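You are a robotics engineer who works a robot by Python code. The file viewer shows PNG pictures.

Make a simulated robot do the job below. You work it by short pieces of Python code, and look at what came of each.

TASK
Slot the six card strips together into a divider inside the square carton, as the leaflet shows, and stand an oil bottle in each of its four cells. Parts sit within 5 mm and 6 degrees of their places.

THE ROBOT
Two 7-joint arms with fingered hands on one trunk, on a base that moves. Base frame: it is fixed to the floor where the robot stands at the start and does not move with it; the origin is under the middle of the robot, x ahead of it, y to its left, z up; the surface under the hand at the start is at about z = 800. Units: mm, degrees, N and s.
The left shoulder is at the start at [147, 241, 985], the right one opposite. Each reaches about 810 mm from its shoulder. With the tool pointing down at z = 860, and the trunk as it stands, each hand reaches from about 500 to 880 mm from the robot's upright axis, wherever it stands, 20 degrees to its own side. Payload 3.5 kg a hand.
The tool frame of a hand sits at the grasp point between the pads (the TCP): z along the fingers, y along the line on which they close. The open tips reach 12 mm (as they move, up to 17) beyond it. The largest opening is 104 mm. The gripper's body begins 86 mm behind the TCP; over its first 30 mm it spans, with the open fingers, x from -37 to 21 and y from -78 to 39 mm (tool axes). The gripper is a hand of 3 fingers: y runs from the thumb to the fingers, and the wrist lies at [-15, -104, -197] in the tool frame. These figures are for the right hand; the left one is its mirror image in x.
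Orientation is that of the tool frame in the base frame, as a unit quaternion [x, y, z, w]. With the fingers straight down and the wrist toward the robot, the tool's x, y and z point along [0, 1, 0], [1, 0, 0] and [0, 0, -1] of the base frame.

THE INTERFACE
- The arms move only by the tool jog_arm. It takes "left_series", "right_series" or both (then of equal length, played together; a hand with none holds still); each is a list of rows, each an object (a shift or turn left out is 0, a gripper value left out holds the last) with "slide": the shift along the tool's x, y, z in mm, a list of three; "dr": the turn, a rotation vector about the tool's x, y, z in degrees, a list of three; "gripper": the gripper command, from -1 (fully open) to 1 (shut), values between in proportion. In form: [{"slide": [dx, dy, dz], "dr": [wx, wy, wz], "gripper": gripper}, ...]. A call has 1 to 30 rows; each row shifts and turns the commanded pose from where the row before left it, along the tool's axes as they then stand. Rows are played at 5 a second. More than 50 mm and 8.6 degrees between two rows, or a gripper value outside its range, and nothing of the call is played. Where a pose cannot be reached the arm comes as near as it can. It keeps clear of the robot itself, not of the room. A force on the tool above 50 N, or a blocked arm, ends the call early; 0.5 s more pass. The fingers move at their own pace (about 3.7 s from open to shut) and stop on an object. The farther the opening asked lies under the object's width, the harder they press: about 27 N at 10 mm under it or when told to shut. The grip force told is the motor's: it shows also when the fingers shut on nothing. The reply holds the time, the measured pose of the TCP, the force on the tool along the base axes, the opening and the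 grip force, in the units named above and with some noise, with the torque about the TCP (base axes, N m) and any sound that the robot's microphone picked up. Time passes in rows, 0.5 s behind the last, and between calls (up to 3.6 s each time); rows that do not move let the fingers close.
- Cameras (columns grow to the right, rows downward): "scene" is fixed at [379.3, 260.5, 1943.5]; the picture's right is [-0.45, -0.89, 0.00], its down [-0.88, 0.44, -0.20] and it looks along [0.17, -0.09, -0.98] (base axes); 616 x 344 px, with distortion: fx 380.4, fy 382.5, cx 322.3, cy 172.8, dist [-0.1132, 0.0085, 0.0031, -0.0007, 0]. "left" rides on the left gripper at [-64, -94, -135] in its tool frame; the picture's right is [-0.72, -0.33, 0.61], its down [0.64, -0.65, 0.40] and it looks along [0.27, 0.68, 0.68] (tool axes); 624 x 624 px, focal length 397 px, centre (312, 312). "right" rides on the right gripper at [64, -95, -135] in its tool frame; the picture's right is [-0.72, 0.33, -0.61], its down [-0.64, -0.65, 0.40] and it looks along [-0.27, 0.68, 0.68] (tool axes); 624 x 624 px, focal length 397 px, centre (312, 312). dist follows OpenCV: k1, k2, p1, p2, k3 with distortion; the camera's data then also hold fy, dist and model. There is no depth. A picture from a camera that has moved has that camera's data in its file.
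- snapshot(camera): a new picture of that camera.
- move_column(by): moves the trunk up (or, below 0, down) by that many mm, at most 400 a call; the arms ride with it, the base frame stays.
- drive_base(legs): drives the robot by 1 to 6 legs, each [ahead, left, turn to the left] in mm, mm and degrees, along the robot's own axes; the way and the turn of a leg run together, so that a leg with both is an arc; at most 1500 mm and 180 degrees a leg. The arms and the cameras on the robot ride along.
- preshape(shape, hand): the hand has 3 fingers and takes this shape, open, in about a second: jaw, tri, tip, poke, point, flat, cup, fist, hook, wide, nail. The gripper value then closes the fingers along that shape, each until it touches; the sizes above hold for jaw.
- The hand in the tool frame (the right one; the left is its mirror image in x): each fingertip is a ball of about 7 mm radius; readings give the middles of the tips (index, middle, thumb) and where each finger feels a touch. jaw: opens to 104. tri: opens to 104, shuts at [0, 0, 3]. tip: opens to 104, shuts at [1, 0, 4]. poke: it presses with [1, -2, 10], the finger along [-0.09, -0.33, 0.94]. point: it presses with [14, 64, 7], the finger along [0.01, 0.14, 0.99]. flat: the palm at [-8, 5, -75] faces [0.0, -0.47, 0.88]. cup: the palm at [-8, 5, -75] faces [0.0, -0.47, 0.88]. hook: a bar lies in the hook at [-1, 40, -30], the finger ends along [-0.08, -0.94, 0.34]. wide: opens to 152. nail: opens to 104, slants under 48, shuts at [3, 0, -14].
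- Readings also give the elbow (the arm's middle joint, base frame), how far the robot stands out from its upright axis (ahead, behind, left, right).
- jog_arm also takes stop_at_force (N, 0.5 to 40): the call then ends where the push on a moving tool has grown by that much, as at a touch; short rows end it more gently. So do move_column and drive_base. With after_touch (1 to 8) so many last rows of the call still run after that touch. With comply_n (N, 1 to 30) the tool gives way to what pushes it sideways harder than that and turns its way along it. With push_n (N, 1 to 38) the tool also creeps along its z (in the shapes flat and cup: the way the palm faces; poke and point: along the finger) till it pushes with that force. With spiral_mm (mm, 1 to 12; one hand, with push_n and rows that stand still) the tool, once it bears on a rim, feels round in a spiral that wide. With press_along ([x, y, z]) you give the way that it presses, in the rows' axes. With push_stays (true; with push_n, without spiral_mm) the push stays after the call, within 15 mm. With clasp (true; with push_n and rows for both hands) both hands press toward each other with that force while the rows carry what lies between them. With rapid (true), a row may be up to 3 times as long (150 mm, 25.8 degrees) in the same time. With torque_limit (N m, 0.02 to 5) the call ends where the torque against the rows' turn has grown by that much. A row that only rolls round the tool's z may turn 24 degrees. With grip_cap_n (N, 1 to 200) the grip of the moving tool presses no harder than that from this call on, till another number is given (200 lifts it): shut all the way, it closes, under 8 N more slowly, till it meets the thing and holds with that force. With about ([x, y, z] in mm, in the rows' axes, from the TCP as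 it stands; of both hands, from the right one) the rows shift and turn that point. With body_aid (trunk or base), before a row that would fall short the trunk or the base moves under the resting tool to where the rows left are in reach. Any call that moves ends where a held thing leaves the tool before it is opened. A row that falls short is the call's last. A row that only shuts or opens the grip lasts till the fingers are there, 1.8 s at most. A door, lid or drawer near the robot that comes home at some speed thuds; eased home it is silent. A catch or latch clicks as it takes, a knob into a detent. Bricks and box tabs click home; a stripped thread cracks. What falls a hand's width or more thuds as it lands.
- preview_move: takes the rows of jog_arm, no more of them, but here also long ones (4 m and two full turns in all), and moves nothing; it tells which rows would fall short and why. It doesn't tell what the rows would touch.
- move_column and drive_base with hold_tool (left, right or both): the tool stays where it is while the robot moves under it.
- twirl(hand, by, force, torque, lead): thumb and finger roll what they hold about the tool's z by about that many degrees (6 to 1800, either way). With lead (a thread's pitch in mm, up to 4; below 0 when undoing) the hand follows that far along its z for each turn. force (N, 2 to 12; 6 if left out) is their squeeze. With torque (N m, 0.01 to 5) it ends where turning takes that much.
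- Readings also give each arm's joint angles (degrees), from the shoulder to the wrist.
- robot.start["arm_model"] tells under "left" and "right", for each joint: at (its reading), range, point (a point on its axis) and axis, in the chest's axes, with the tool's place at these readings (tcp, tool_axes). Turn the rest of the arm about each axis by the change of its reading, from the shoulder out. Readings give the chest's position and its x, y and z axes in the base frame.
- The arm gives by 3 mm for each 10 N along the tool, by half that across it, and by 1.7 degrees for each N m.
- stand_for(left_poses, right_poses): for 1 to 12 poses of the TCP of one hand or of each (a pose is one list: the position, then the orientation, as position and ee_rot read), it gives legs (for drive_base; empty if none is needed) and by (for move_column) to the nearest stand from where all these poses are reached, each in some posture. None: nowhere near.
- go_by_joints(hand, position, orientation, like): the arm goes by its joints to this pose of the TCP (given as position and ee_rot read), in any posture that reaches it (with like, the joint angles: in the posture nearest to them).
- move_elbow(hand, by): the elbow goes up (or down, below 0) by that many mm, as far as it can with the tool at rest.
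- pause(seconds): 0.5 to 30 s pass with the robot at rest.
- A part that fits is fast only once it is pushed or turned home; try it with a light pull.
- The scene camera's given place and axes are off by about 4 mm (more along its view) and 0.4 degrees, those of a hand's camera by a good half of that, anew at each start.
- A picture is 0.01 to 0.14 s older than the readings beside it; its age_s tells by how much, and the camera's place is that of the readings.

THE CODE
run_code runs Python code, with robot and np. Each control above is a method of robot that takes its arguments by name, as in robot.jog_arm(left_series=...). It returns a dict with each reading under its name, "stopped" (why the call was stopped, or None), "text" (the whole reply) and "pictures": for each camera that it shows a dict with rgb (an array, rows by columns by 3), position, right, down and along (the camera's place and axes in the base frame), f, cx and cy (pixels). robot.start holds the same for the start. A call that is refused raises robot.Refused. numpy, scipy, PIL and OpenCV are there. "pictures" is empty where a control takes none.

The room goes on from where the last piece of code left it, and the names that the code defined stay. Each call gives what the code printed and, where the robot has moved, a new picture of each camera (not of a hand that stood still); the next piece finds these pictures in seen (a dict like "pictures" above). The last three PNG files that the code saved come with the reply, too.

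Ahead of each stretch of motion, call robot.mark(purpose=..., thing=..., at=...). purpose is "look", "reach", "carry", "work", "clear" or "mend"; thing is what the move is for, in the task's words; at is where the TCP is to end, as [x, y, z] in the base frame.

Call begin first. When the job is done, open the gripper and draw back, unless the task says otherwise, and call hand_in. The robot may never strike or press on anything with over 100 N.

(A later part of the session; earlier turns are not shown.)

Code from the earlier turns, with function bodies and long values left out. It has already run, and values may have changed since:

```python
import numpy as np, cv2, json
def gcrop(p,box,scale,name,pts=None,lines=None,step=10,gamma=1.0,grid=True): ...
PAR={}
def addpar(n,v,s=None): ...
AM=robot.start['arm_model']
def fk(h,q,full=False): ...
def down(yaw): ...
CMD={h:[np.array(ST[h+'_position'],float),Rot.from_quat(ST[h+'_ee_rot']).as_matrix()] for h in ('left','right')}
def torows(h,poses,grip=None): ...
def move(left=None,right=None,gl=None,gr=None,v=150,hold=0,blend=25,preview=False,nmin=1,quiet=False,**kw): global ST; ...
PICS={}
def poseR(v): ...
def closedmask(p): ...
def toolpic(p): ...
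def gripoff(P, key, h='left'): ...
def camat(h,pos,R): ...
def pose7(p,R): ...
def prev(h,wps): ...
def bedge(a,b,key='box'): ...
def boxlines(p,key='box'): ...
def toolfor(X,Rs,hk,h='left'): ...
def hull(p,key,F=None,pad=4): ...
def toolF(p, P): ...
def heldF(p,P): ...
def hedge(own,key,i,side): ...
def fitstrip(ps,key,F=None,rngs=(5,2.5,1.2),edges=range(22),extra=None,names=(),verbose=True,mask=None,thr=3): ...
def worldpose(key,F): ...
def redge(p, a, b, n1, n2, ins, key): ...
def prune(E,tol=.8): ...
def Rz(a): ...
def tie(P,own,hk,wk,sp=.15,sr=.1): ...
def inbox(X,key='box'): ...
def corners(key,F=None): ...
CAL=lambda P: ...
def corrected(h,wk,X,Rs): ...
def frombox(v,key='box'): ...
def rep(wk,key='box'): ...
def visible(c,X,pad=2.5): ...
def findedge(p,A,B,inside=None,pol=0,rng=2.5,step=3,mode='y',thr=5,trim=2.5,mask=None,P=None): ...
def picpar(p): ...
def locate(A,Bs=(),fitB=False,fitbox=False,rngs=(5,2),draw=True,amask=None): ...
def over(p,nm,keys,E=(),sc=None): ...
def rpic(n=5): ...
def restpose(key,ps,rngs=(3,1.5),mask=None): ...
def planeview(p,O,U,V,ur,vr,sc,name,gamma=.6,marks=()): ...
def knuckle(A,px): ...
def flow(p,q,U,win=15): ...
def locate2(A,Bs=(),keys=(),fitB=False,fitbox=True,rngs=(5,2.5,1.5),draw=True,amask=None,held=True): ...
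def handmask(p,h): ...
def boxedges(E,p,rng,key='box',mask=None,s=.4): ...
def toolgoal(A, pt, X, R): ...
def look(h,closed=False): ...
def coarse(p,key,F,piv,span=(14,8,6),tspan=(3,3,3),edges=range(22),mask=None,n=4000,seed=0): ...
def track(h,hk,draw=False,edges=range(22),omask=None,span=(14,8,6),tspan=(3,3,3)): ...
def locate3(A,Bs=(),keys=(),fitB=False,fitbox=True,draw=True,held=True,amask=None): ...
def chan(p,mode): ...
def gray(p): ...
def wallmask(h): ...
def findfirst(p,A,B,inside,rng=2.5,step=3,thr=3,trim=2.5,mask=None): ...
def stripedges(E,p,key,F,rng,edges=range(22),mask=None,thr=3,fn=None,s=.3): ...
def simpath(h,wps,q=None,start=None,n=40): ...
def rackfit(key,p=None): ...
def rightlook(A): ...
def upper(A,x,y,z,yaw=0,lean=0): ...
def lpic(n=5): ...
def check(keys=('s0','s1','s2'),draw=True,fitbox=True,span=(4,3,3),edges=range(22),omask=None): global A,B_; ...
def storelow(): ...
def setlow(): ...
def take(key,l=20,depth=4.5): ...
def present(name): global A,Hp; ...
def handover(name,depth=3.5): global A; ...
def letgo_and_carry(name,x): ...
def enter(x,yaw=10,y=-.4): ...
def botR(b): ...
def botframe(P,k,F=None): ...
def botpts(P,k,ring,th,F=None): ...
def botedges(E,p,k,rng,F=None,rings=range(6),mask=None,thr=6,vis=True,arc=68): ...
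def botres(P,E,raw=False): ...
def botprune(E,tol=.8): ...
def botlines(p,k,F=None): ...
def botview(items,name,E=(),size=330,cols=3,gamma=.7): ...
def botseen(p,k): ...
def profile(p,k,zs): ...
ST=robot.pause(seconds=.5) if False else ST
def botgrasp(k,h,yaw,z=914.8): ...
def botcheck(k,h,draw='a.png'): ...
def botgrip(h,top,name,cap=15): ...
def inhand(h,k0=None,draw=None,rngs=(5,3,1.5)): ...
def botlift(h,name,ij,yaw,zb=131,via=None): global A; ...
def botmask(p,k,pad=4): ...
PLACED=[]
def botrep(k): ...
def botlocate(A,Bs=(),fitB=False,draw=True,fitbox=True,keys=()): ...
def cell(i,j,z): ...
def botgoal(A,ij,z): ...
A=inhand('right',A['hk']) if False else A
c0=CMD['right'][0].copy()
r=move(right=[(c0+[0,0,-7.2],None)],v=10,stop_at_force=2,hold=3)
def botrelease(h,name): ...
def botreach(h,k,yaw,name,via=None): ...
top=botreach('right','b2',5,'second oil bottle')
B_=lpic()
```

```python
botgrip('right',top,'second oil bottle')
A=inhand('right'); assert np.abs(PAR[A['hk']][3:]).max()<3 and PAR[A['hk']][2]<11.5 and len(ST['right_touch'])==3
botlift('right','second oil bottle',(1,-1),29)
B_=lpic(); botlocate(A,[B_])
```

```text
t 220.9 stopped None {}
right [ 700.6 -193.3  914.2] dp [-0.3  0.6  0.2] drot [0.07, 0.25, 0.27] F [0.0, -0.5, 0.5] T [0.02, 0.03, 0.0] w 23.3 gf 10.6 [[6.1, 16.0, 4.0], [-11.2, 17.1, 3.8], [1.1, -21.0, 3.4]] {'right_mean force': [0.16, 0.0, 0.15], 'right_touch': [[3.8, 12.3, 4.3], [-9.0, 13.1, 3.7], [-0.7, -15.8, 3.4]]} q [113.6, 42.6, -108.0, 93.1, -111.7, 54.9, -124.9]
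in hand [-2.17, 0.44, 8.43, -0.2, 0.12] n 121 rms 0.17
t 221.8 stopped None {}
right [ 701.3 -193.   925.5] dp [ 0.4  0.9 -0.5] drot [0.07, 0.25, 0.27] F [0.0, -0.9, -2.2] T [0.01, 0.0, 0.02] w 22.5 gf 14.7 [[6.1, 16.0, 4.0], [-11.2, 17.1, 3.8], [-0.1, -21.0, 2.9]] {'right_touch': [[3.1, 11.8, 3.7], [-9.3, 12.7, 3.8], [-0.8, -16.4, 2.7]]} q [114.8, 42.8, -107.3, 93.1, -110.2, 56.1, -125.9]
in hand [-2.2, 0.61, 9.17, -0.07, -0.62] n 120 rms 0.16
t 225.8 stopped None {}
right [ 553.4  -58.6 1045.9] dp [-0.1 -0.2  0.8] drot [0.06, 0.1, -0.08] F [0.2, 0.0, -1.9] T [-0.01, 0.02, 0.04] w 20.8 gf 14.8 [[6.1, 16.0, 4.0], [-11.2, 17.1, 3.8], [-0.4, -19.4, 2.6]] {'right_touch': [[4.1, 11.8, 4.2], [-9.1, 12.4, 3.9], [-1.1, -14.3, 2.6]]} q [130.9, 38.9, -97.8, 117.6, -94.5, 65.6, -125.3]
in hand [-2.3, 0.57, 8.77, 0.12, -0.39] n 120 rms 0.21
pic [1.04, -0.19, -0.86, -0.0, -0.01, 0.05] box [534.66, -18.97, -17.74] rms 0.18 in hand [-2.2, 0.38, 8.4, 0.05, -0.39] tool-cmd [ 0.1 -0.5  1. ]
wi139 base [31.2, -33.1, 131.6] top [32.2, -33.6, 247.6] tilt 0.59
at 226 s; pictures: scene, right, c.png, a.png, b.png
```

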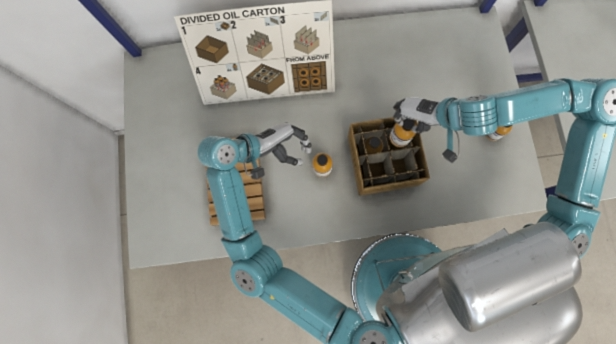

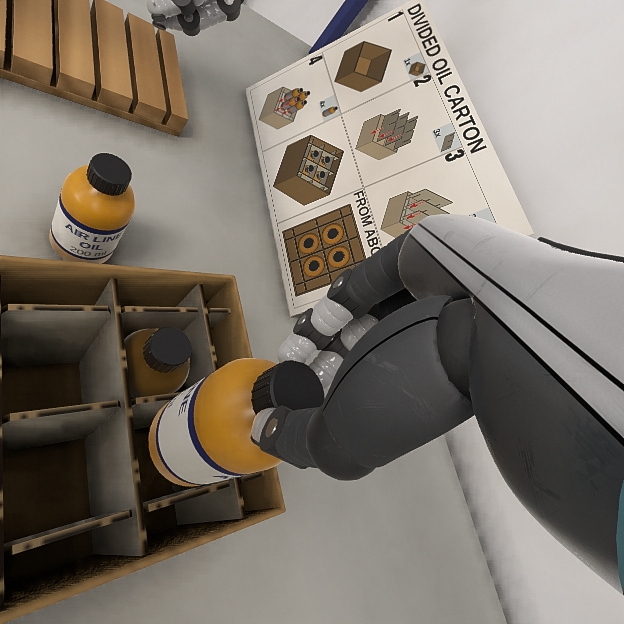

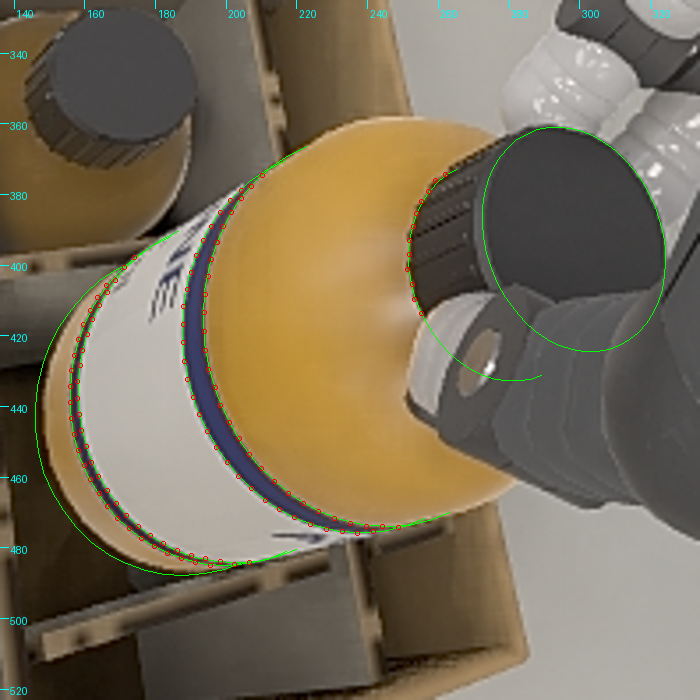

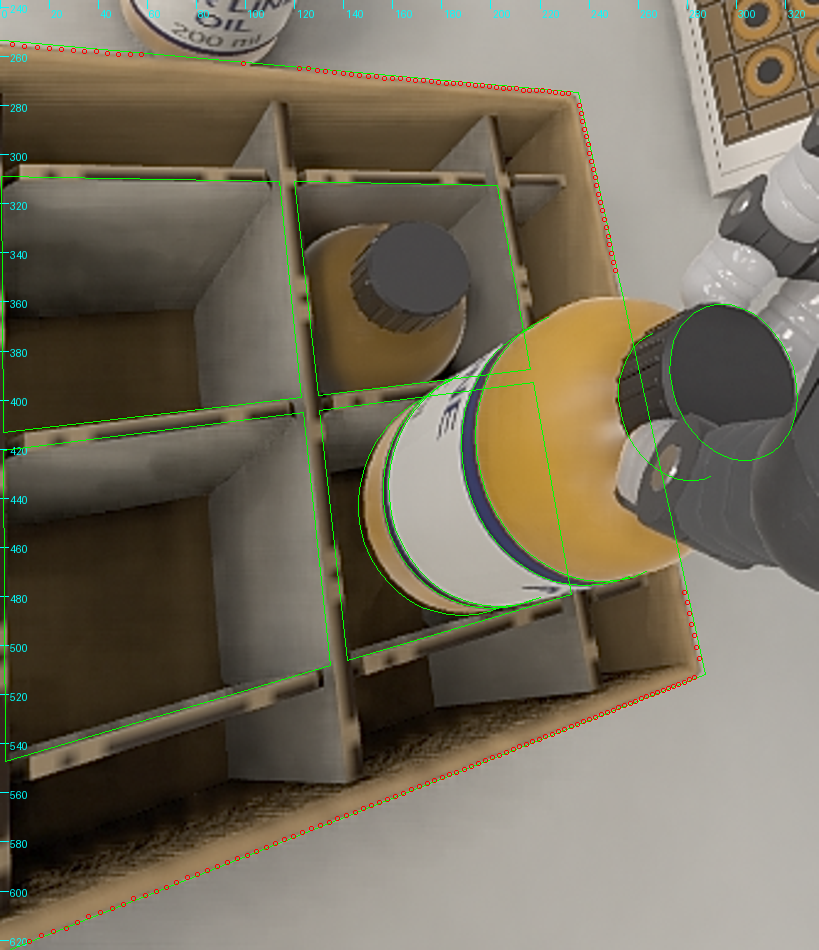

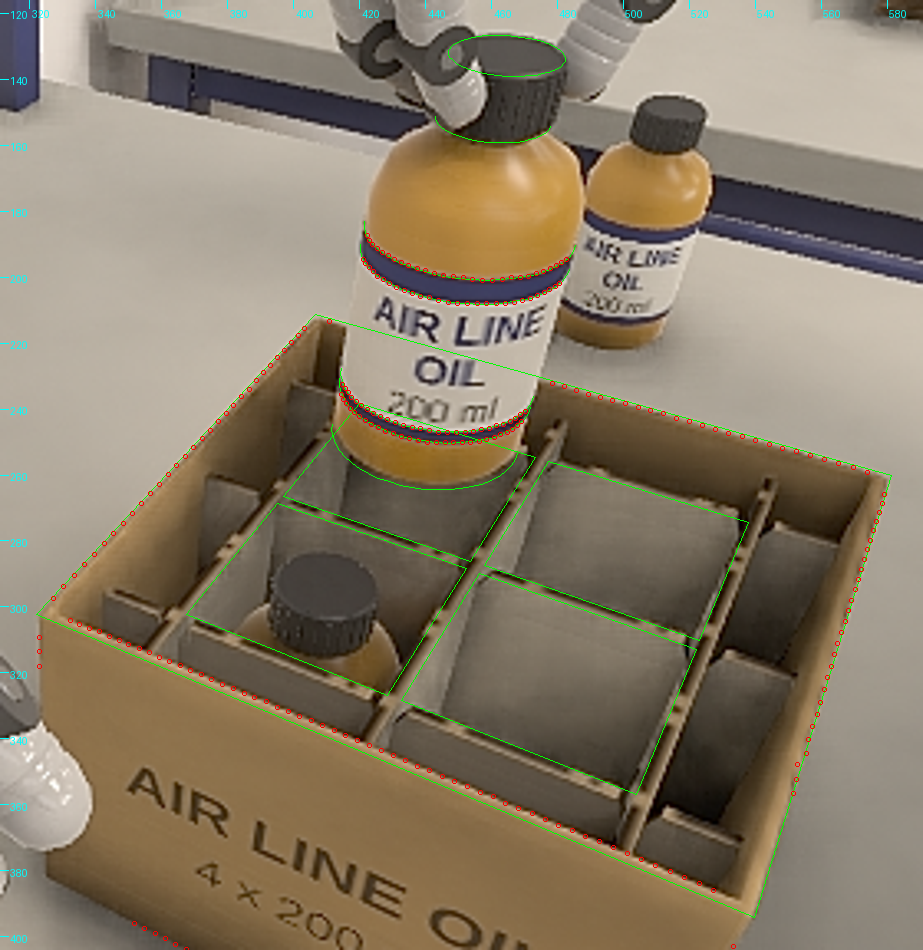

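```python
def botlower(h,ij):
    g=botgoal(A,ij,10)
    r=move(**{h:[botgoal(A,ij,122),g]},v=26,blend=4,stop_at_force=2.5); assert r['stopped'] is None
    r=move(**{h:[(g[0]+[0,0,-6.2],None)]},v=10,stop_at_force=2,hold=3)
    print('TCP over expected seat',round(r[h+'_position'][2]-(g[0][2]-5.8),1)); return r
r=botlower('right',(1,-1))
B_=lpic(); addpar('p2',np.r_[cell(1,-1,4.2),0,0],[3,3,1,.5,.5]); gcrop(B_,(360,180,540,340),5,'a.png',gamma=.7,lines=botlines(B_,'p2')[:2])
for y in (0,5,10):
    g,R=botgrasp('b4','right',y)
    print(y,robot.preview_move(right_series=torows('right',[(CMD['right'][0]+[0,0,46],CMD['right'][1]),(g+[0,0,50],R),(g,R),(g+[0,0,145],R),(cell(-1,-1,258),down(29)),(cell(-1,-1,117),down(29))]))['text'])
```

```text
t 231.7 stopped None {}
right [555.4 -57.4 923.5] dp [ 1.6  0.5 -0. ] drot [0.37, 0.18, -0.08] F [-0.3, 0.3, -2.4] T [-0.01, -0.03, 0.02] w 22.4 gf 15.8 [[6.1, 16.0, 4.0], [-11.2, 17.1, 3.8], [-0.2, -21.3, 1.6]] {'right_touch': [[3.0, 12.2, 3.7], [-10.3, 12.8, 3.9], [-2.1, -15.3, 3.0]]} q [117.2, 38.7, -106.6, 123.3, -118.3, 58.7, -113.6]
t 233.5 stopped None {}
right [555.7 -56.4 917.8] dp [1.9 1.5 0.5] drot [0.37, 0.18, -0.08] F [0.4, 0.8, -0.2] T [0.0, 0.01, -0.01] w 21.7 gf 14.6 [[6.1, 16.0, 4.0], [-11.2, 17.1, 3.8], [0.4, -20.2, 3.7]] {'right_mean force': [0.12, 0.52, -0.47], 'right_touch': [[2.8, 11.9, 4.1], [-9.4, 13.1, 4.3], [-1.1, -16.2, 3.5]]} q [116.5, 38.6, -106.9, 123.2, -119.4, 58.5, -113.2]
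TCP over expected seat 0.1
0 every row is in reach
right fingertips at the last pose, as now bent (base frame): [[505.0, -28.0, 914.0], [515.0, -42.0, 914.0], [476.0, -51.0, 915.0]]
5 every row is in reach
right fingertips at the last pose, as now bent (base frame): [[505.0, -28.0, 914.0], [515.0, -42.0, 914.0], [476.0, -51.0, 915.0]]
10 every row is in reach
right fingertips at the last pose, as now bent (base frame): [[505.0, -28.0, 914.0], [514.0, -42.0, 914.0], [476.0, -51.0, 915.0]]
at 234 s; pictures: scene, right, a.png
```

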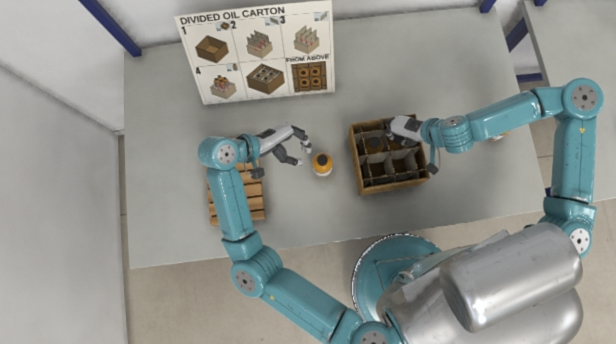

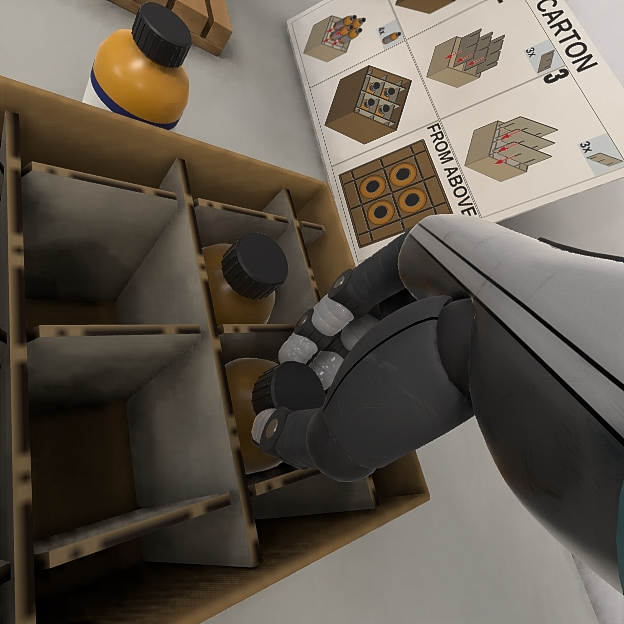

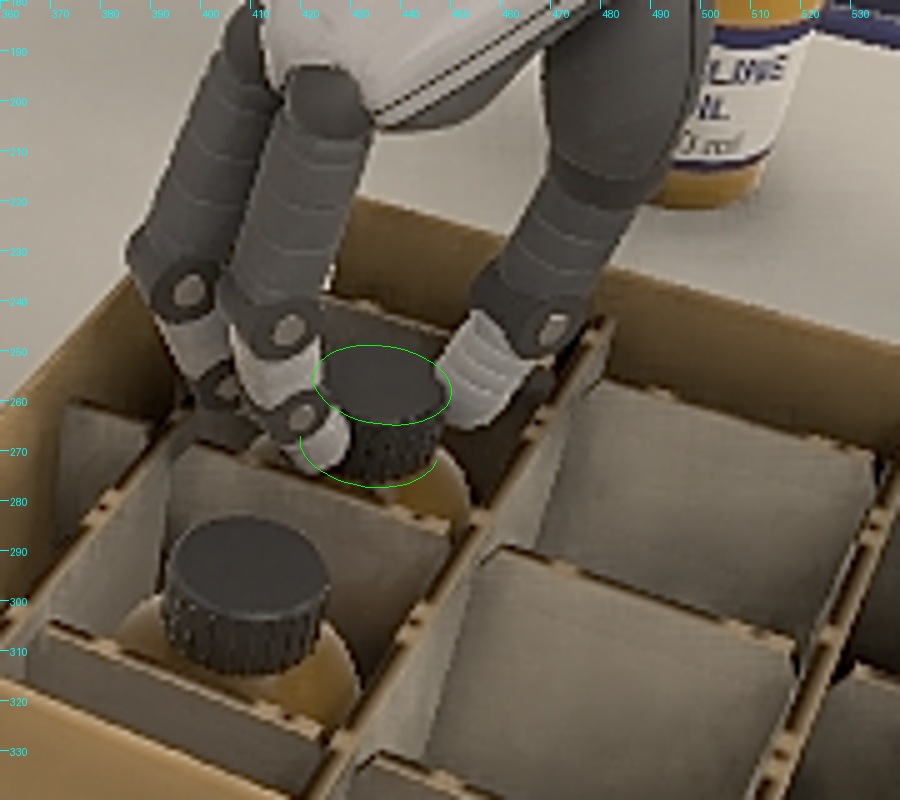

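```python
botrelease('right','second oil bottle'); PLACED.append('p2')
top=botreach('right','b4',6,'third oil bottle',via=(np.array([535,-235,968.]),down(20)))
```

```text
t 234.8 stopped None {}
right [555.6 -56.5 918. ] dp [1.8 1.4 0.7] drot [0.37, 0.18, -0.08] F [0.2, 0.1, 0.2] T [0.03, -0.01, -0.03] w 26.6 gf 0.0 [[5.5, 18.9, 3.8], [-12.3, 20.3, 4.0], [-0.1, -22.6, 3.2]] {'right_mean force': [-0.3, 0.45, 0.16]} q [116.5, 38.6, -106.9, 123.2, -119.4, 58.5, -113.2]
t 239.7 stopped None {}
right [ 455.8 -378.2  936.1] dp [ 1.5 -1.5 -0.7] drot [0.16, 0.01, -0.16] F [-0.2, -0.7, -0.2] T [0.0, 0.01, 0.0] w 43.9 gf 0.0 [[6.7, 30.5, 4.5], [-10.8, 30.1, 4.6], [0.2, -31.0, 3.2]] {} q [129.2, 108.1, -107.9, 136.8, -105.0, 67.7, -154.2]
cap top in tool [ 0.8 -0.1 20.7] expected [-2.   0.8 19.6] rms 0.23
at 240 s; pictures: scene, right, a.png
```

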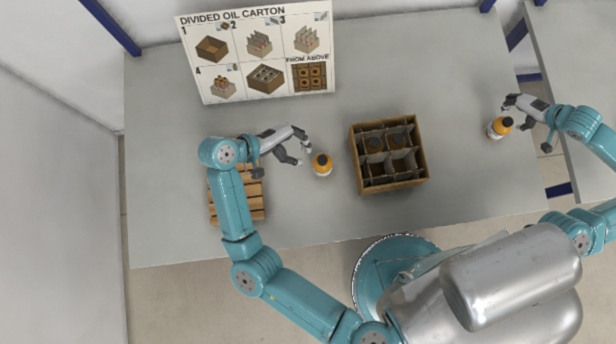

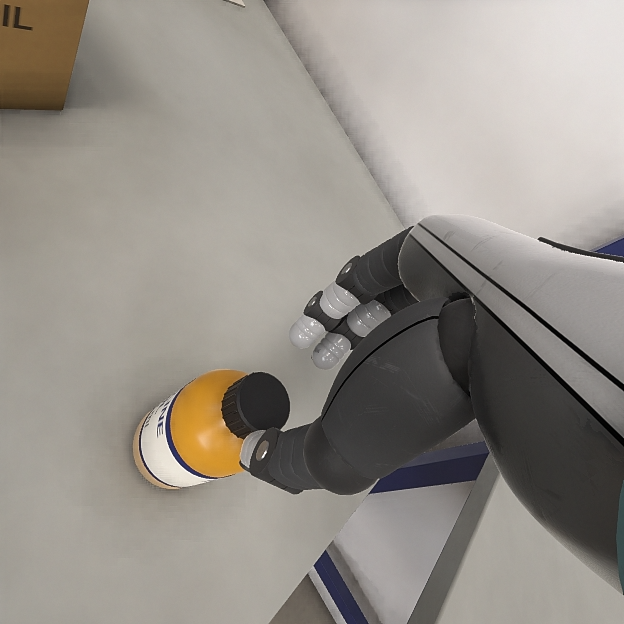

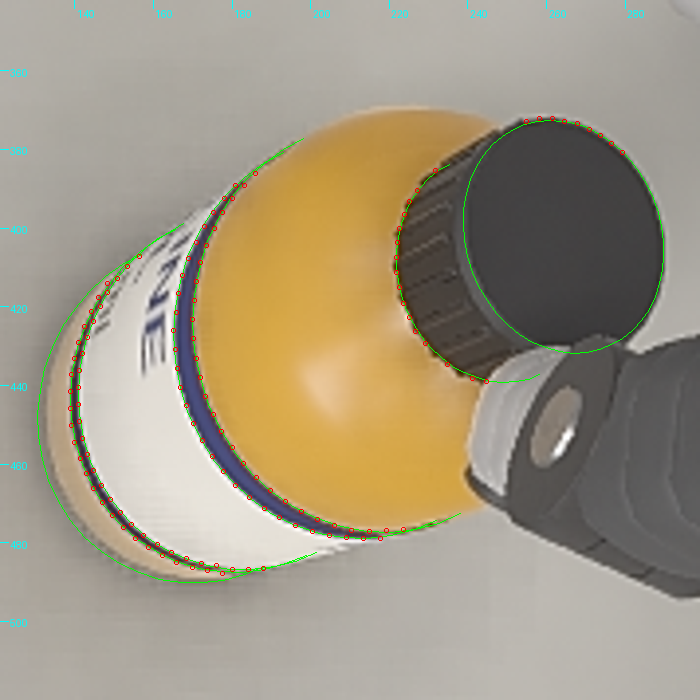

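```python
botgrip('right',top,'third oil bottle')
A=inhand('right'); assert np.abs(PAR[A['hk']][3:]).max()<3 and PAR[A['hk']][2]<11.5 and len(ST['right_touch'])==3
botlift('right','third oil bottle',(-1,-1),29,via=(np.array([500,-215,1062.]),down(17)))
B_=lpic(); botlocate(A,[B_])
```

```text
t 242.5 stopped None {}
right [ 454.7 -374.7  912.7] dp [ 1.3 -0.6 -1.1] drot [0.0, 0.0, -0.09] F [0.4, -0.6, 0.3] T [-0.02, 0.01, -0.04] w 23.5 gf 14.8 [[5.6, 15.6, 3.5], [-11.1, 16.9, 3.3], [0.5, -20.4, 3.3]] {'right_mean force': [0.05, 0.13, -0.05], 'right_touch': [[3.7, 11.9, 4.5], [-8.8, 12.2, 3.9], [0.1, -14.6, 3.7]]} q [126.4, 108.6, -111.1, 137.6, -109.5, 63.5, -152.9]
in hand [-2.01, 0.75, 8.28, 0.14, 0.1] n 121 rms 0.19
t 243.3 stopped None {}
right [ 453.9 -375.8  925.5] dp [ 0.5 -1.7 -0.3] drot [0.0, 0.0, -0.09] F [0.1, -0.1, -2.9] T [-0.01, -0.01, 0.0] w 23.1 gf 14.8 [[5.6, 15.6, 3.5], [-11.1, 16.9, 3.3], [0.5, -20.4, 3.3]] {'right_touch': [[4.3, 11.4, 4.3], [-9.0, 11.6, 4.6], [-0.3, -15.7, 3.2]]} q [126.9, 108.4, -108.7, 137.6, -107.2, 65.5, -153.3]
in hand [-2.13, 0.67, 8.69, 0.01, -0.55] n 122 rms 0.19
t 248.4 stopped None {}
right [ 494.5  -39.5 1044.3] dp [ 2.8 -0.8 -0.7] drot [0.21, 0.14, -0.02] F [0.0, 0.1, -1.8] T [0.02, 0.03, 0.01] w 22.9 gf 14.9 [[5.6, 15.6, 3.5], [-11.1, 16.9, 3.3], [0.5, -20.4, 3.3]] {'right_touch': [[4.4, 11.5, 4.3], [-9.0, 12.0, 3.8], [0.8, -15.5, 2.9]]} q [131.7, 37.6, -93.4, 128.6, -96.0, 70.3, -112.5]
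in hand [-2.01, 0.56, 8.44, -0.05, -0.65] n 119 rms 0.18
pic [0.73, 0.4, -1.97, -0.07, 0.03, 0.08] box [534.8, -19.02, -17.85] rms 0.17 in hand [-2.0, 0.46, 8.31, -0.12, -0.68] tool-cmd [ 1.2 -0.8  1.9]
wi145 base [-32.7, -32.0, 132.4] top [-31.7, -33.5, 248.4] tilt 0.88
at 248 s; pictures: scene, right, c.png, a.png, b.png
```

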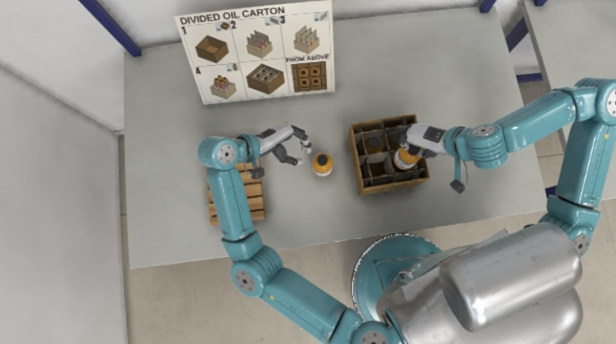

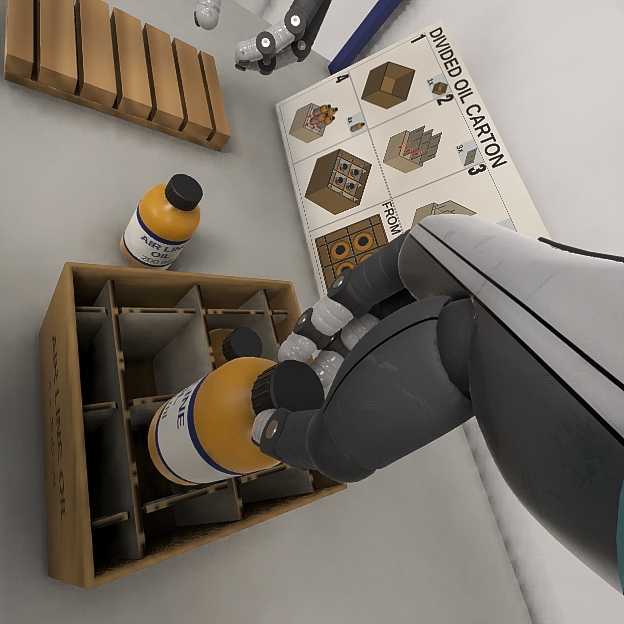

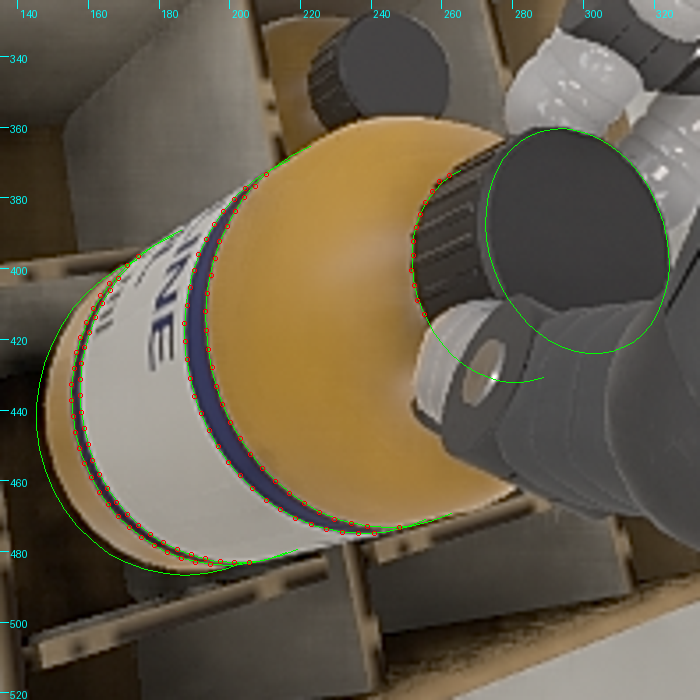

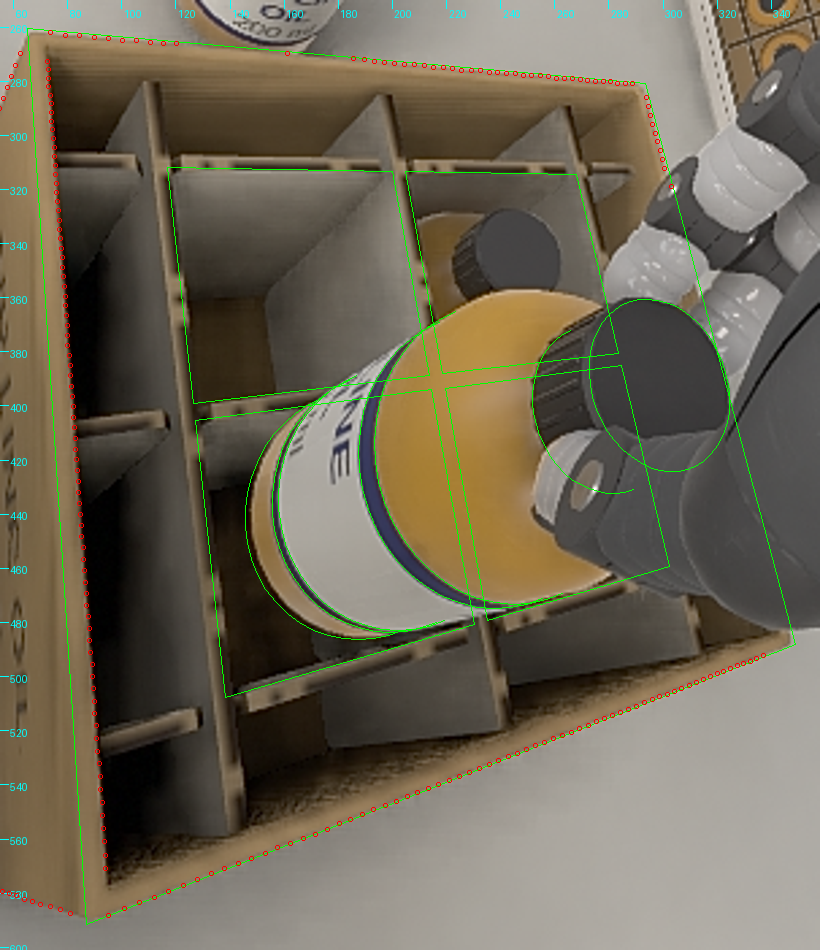

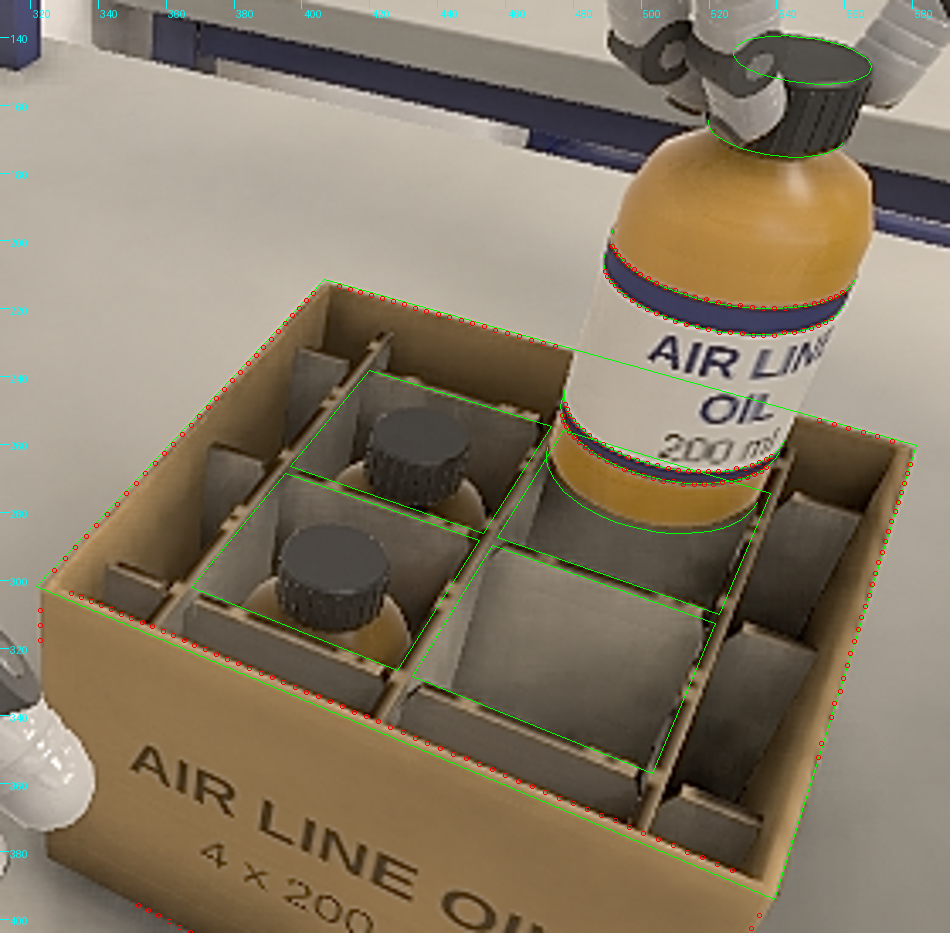

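```python
r=botlower('right',(-1,-1))
B_=lpic(); addpar('p3',np.r_[cell(-1,-1,4.2),0,0],[3,3,1,.5,.5]); gcrop(B_,(400,190,600,360),4.5,'a.png',gamma=.7,lines=botlines(B_,'p3')[:2])
YL=-65
cp=np.array(ST['chest position']); cR=np.array(ST['chest axes']).T
for y in (-30,-45,-60):
    g,R=botgrasp('b3','left',y); print(y)
    q=simpath('left',[(g+[0,0,50],R),(g,R)]); q=simpath('left',[(g+[0,0,145],R),(cell(-1,1,258),down(YL))],q,(g,R)); q=simpath('left',[(cell(-1,1,117),down(YL))],q,(cell(-1,1,258),down(YL)))
    print('  elbow',cp+cR@fk('left',q,True)[2][3])
print(AM['left']['range'])
print('earlier right rest',toolF(PICS['R3'],PAR))
```

```text
t 254.3 stopped None {}
right [490.3 -37.4 922.5] dp [-0.3  0.5 -0.1] drot [0.22, 0.08, 0.07] F [-0.6, 0.3, -2.1] T [0.02, 0.01, 0.01] w 23.0 gf 15.0 [[5.6, 15.6, 3.5], [-11.1, 16.9, 3.3], [0.5, -20.4, 3.3]] {'right_touch': [[4.1, 12.4, 3.6], [-9.3, 11.7, 4.2], [-0.2, -15.8, 3.1]]} q [118.2, 35.3, -105.8, 135.0, -122.5, 66.5, -99.5]
t 256.0 stopped None {}
right [491.5 -37.8 916.6] dp [0.9 0.1 0.2] drot [0.22, 0.08, 0.07] F [0.4, 0.0, -1.5] T [-0.02, -0.02, 0.0] w 23.0 gf 14.8 [[5.6, 15.6, 3.5], [-11.1, 16.9, 3.3], [0.5, -20.4, 3.3]] {'right_mean force': [0.29, 0.29, -1.01], 'right_touch': [[3.5, 11.6, 3.3], [-8.7, 12.5, 3.9], [-0.4, -15.8, 3.2]]} q [117.5, 35.3, -106.3, 134.9, -123.6, 66.4, -99.2]
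TCP over expected seat -0.2
-30
left end [ 74.6  42.9 -57.3 115.5  56.7 -78.9  33.1] min margin 17
left end [ 96.5  23.  -55.8 110.4  83.5 -87.1  19.4] min margin 22
left end [ 81.8  29.  -67.9 117.1  68.1 -72.9  17.9] min margin 27
  elbow [ 422.3  383.5 1033.2]
-45
left end [ 72.7  43.1 -53.5 111.   66.7 -75.2  12.8] min margin 17
left end [ 96.2  22.9 -55.5 110.4  83.3 -87.3  19.3] min margin 25
left end [ 81.6  28.9 -67.7 117.1  68.  -73.2  17.8] min margin 27
  elbow [ 422.2  383.2 1032.2]
-60
left end [ 72.   41.5 -50.6 104.8  77.  -75.7  -7.6] min margin 17
left end [ 96.3  22.9 -55.6 110.4  83.3 -87.3  19.3] min margin 25
left end [ 81.7  29.  -67.8 117.1  68.1 -73.1  17.8] min margin 27
  elbow [ 422.2  383.3 1032.5]
[[-66.0, 170.0], [-23.0, 147.0], [-147.0, 147.0], [2.0, 144.0], [-164.0, 164.0], [-115.0, 115.0], [-172.0, 172.0]]
earlier right rest (array([ 500.3, -220. , 1081.5]), array([[-0.3,  1. , -0.2],
       [ 0.7,  0.3,  0.7],
       [ 0.7,  0.1, -0.7]]))
at 256 s; pictures: scene, right, a.png
```

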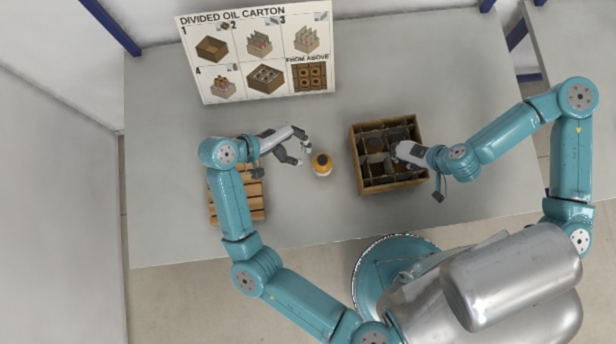

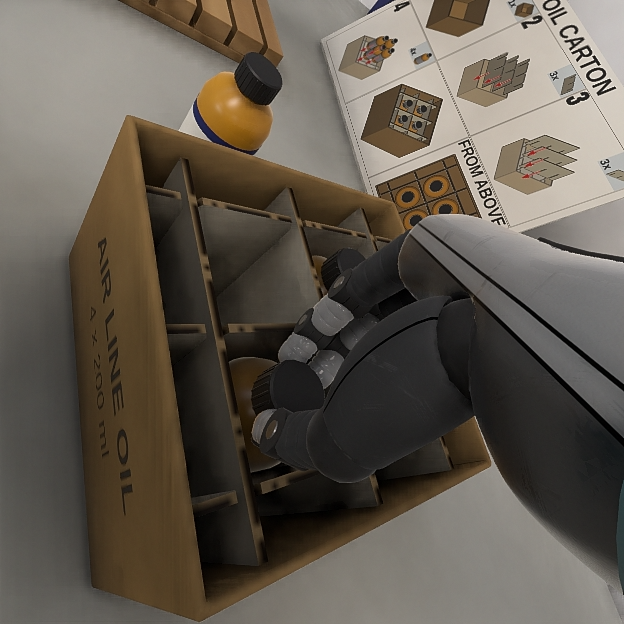

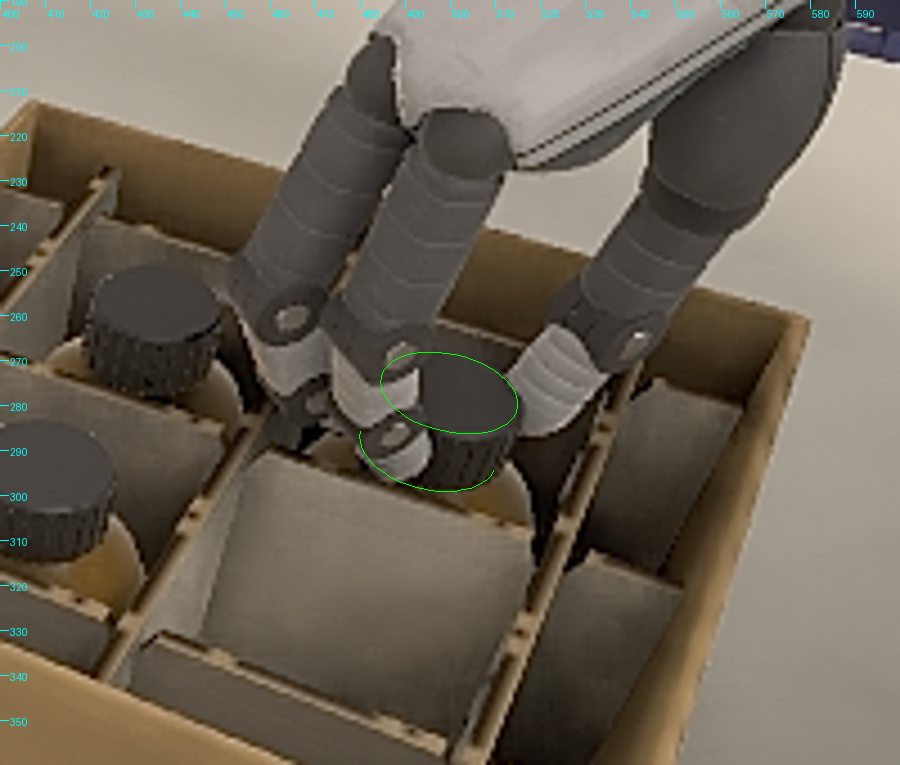

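```python
botrelease('right','third oil bottle'); PLACED.append('p3')
g,R=botgrasp('b3','left',-52)
wl=[(g+[0,4,55],R),(g+[0,0,22],R)]
p=CMD['right'][0]; wr=[(np.array([p[0]+2,p[1]-12,972.]),CMD['right'][1]),(np.array([520,-185,1040.]),down(29))]
t=robot.preview_move(left_series=torows('left',wl),right_series=torows('right',wr))['text']; assert t.startswith('every'),t
robot.mark(purpose='reach',thing='fourth oil bottle',at=g.tolist())
r=move(left=wl,right=wr,gl=46,gr=46,v=120,blend=20); assert r['stopped'] is None
top=botcheck('b3','left')
```

```text
t 256.9 stopped None {}
right [491.4 -38.3 916.4] dp [ 0.8 -0.4  0. ] drot [0.22, 0.08, 0.07] F [-0.3, 0.2, 0.8] T [0.01, -0.04, -0.01] w 26.5 gf 0.0 [[5.8, 18.6, 3.7], [-10.7, 20.7, 4.0], [-0.1, -23.0, 2.2]] {'right_mean force': [0.34, -0.02, 0.31]} q [117.3, 35.2, -106.4, 134.9, -123.8, 66.4, -99.1]
t 261.1 stopped None {}
left [596.9 158.  937.4] dp [-0.6  1.2  0.6] drot [-0.15, 0.43, 0.54] F [0.3, 0.5, -0.7] T [-0.01, 0.01, -0.01] w 46.0 gf 0.0 [[-5.9, 30.5, 4.2], [10.5, 29.6, 4.0], [1.2, -31.9, 2.8]] {} q [72.8, 40.7, -47.5, 108.0, 72.3, -80.1, 3.7]
right [ 520.4 -186.4 1041.1] dp [ 0.4 -1.4  1.1] drot [-0.04, 0.16, 0.07] F [0.7, -0.5, -0.2] T [-0.02, 0.03, 0.01] w 44.4 gf 0.0 [[6.3, 30.6, 4.4], [-10.7, 30.5, 4.0], [-0.6, -31.0, 2.4]] {} q [133.3, 65.3, -98.8, 128.2, -89.0, 67.2, -142.7]
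cap top in tool [ 0.7  0.5 20.3] expected [ 2.   0.8 19.6] rms 0.24
at 261 s; pictures: scene, right, left, a.png
```

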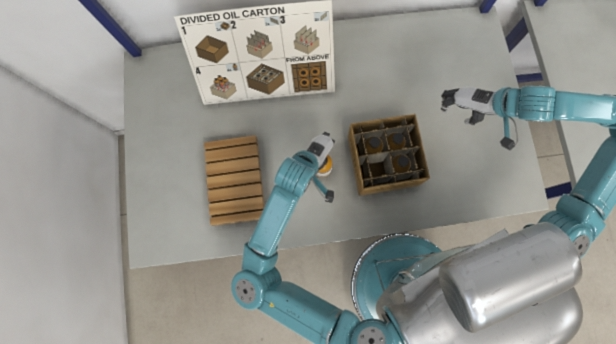

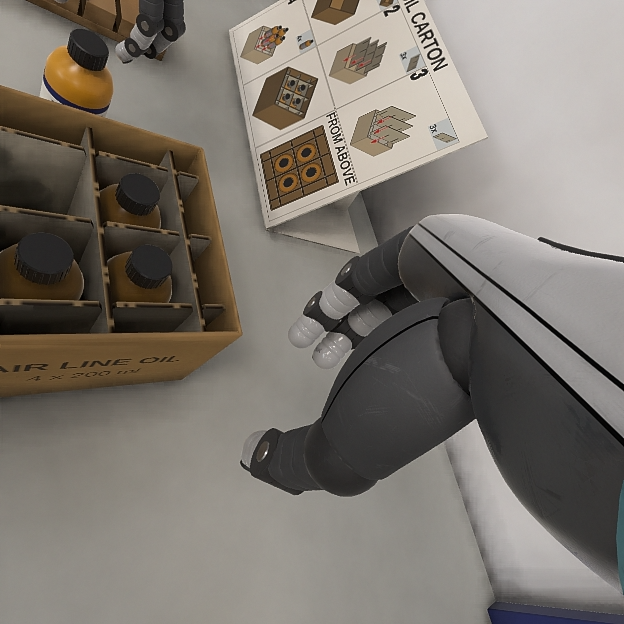

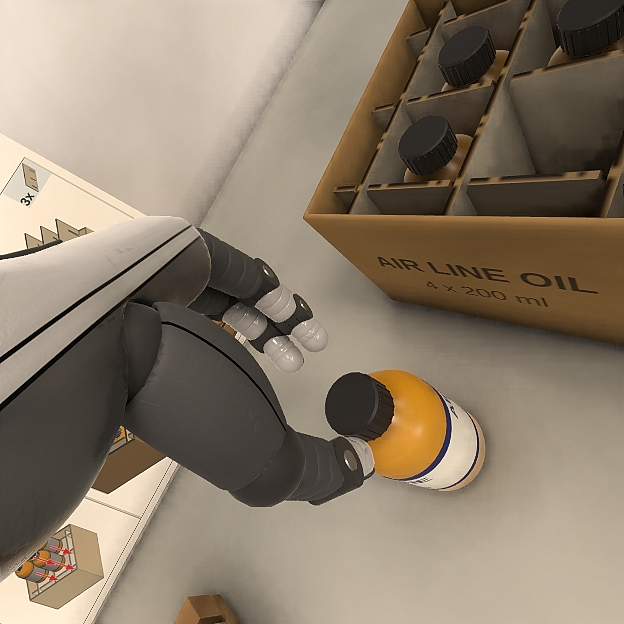

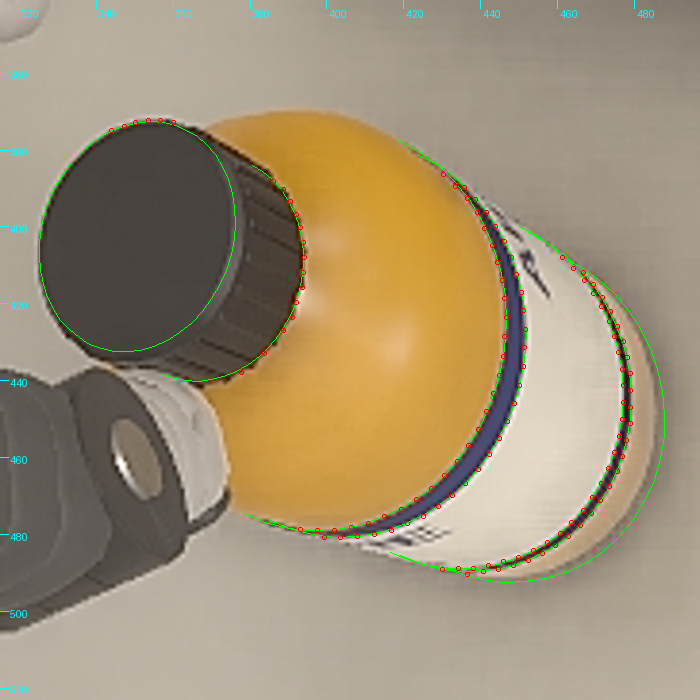

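```python
botgrip('left',top,'fourth oil bottle')
A=inhand('left'); assert np.abs(PAR[A['hk']][3:]).max()<3 and PAR[A['hk']][2]<11.5 and len(ST['left_touch'])==3
botlift('left','fourth oil bottle',(-1,1),YL)
botlocate(A,[],fitbox=False)
```

```text
t 263.6 stopped None {}
left [597.5 156.7 913.7] dp [ 0.9  0.6 -0.5] drot [-0.29, 0.5, 0.54] F [-1.0, -0.1, 0.0] T [-0.02, 0.02, 0.0] w 23.1 gf 15.0 [[-5.8, 18.1, 4.4], [11.3, 17.8, 4.4], [0.3, -19.1, 3.5]] {'left_mean force': [0.09, -0.09, -0.17], 'left_touch': [[-4.0, 14.7, 4.4], [10.1, 12.9, 4.4], [0.1, -14.4, 3.8]]} q [69.9, 40.9, -48.4, 108.3, 70.2, -77.6, 3.1]
in hand [2.48, 0.59, 8.81, 0.42, -0.28] n 122 rms 0.17
t 264.4 stopped None {}
left [597.7 156.1 925.9] dp [ 1.1  0.  -0.3] drot [-0.29, 0.5, 0.54] F [0.1, 0.5, -2.3] T [0.02, -0.01, -0.01] w 23.0 gf 15.3 [[-5.8, 18.1, 4.4], [11.3, 17.8, 4.4], [0.3, -19.1, 3.5]] {'left_touch': [[-4.1, 14.1, 3.8], [9.2, 13.3, 3.5], [-0.5, -13.8, 2.8]]} q [71.4, 40.7, -47.8, 108.3, 71.3, -79.0, 3.6]
in hand [2.35, 0.51, 8.94, 0.4, -0.79] n 120 rms 0.21
t 267.9 stopped None {}
left [ 511.9   21.9 1046.3] dp [1.3 1.5 0.8] drot [0.01, 0.47, 0.41] F [0.1, -0.1, -2.5] T [-0.01, 0.01, 0.03] w 23.0 gf 14.9 [[-5.8, 18.1, 4.4], [11.3, 17.8, 4.4], [0.3, -19.1, 3.5]] {'left_touch': [[-3.4, 14.6, 4.8], [9.6, 13.0, 4.2], [-0.2, -14.1, 3.8]]} q [90.9, 20.3, -50.9, 111.5, 79.1, -91.9, 19.3]
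in hand [2.35, 0.43, 8.84, 0.35, -1.28] n 117 rms 0.17
pic [-1.33, 0.25, -2.61, 0.02, 0.04, 0.12] box [534.8, -19.02, -17.85] rms 0.17 in hand [2.35, 0.43, 8.84, 0.35, -1.28] tool-cmd [1.  0.8 3.2]
wi151 base [-31.7, 34.3, 133.7] top [-32.5, 32.3, 249.7] tilt 1.08
at 268 s; pictures: scene, left, c.png, a.png
```

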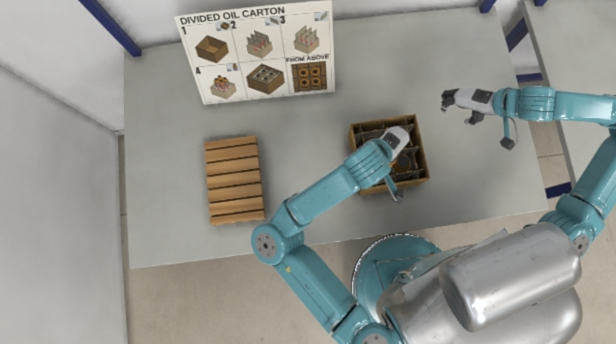

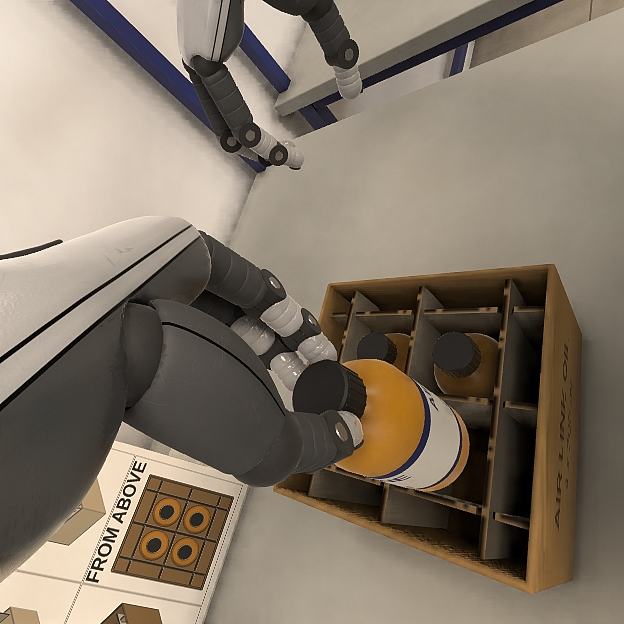

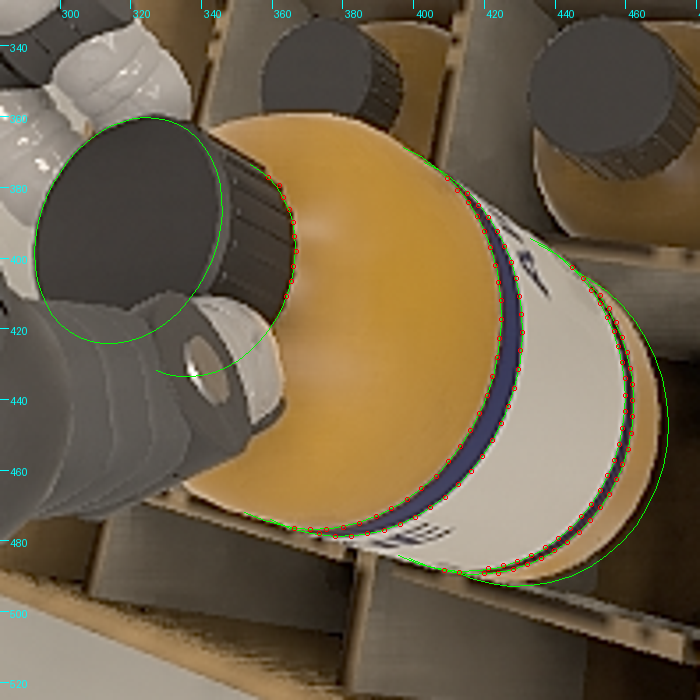

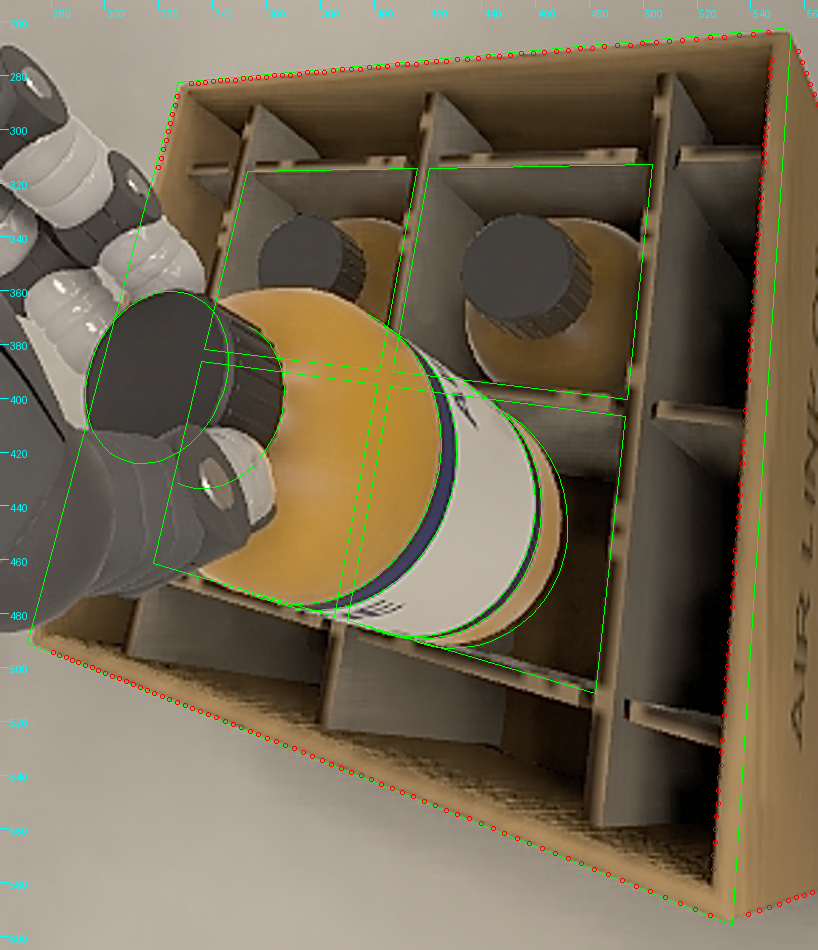

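```python
r=botlower('left',(-1,1))
addpar('p4',np.r_[cell(-1,1,4.2),0,0],[3,3,1,.5,.5])
RB=look('right'); gcrop(RB,(0,60,260,360),3.3,'a.png',gamma=.7,lines=botlines(RB,'p4')[:2])
```

```text
t 273.8 stopped None {}
left [511.8  21.6 924.1] dp [1.7 1.1 2.2] drot [-0.3, 0.25, 0.43] F [-0.2, 0.0, -2.4] T [0.0, -0.02, -0.02] w 22.6 gf 15.5 [[-7.2, 17.2, 3.3], [11.3, 17.8, 4.4], [0.3, -19.1, 3.5]] {'left_touch': [[-5.4, 14.8, 3.9], [9.4, 14.1, 5.0], [-0.1, -14.0, 2.8]]} q [74.5, 25.5, -58.2, 117.2, 65.8, -80.5, 15.4]
t 275.7 stopped stopped in row 7 (left hand): the force on the tool changed by as much as was asked; the commanded pose now lies on the row's line, as far along as the tool got {}
left [511.6  18.7 918.3] dp [0. 0. 0.] drot [0.0, 0.0, 0.0] F [-0.7, -0.6, -1.5] T [0.02, 0.0, -0.02] w 21.5 gf 15.0 [[-7.2, 17.2, 3.3], [11.3, 17.8, 4.4], [-1.3, -19.9, 3.6]] {'left_mean force': [-0.93, -0.08, 0.11], 'left_touch': [[-6.1, 13.8, 4.3], [8.9, 13.1, 4.9], [-0.7, -14.3, 2.4]]} q [73.9, 25.6, -58.5, 117.1, 65.3, -80.0, 15.1]
TCP over expected seat 2.2
at 276 s; pictures: scene, left, a.png
```

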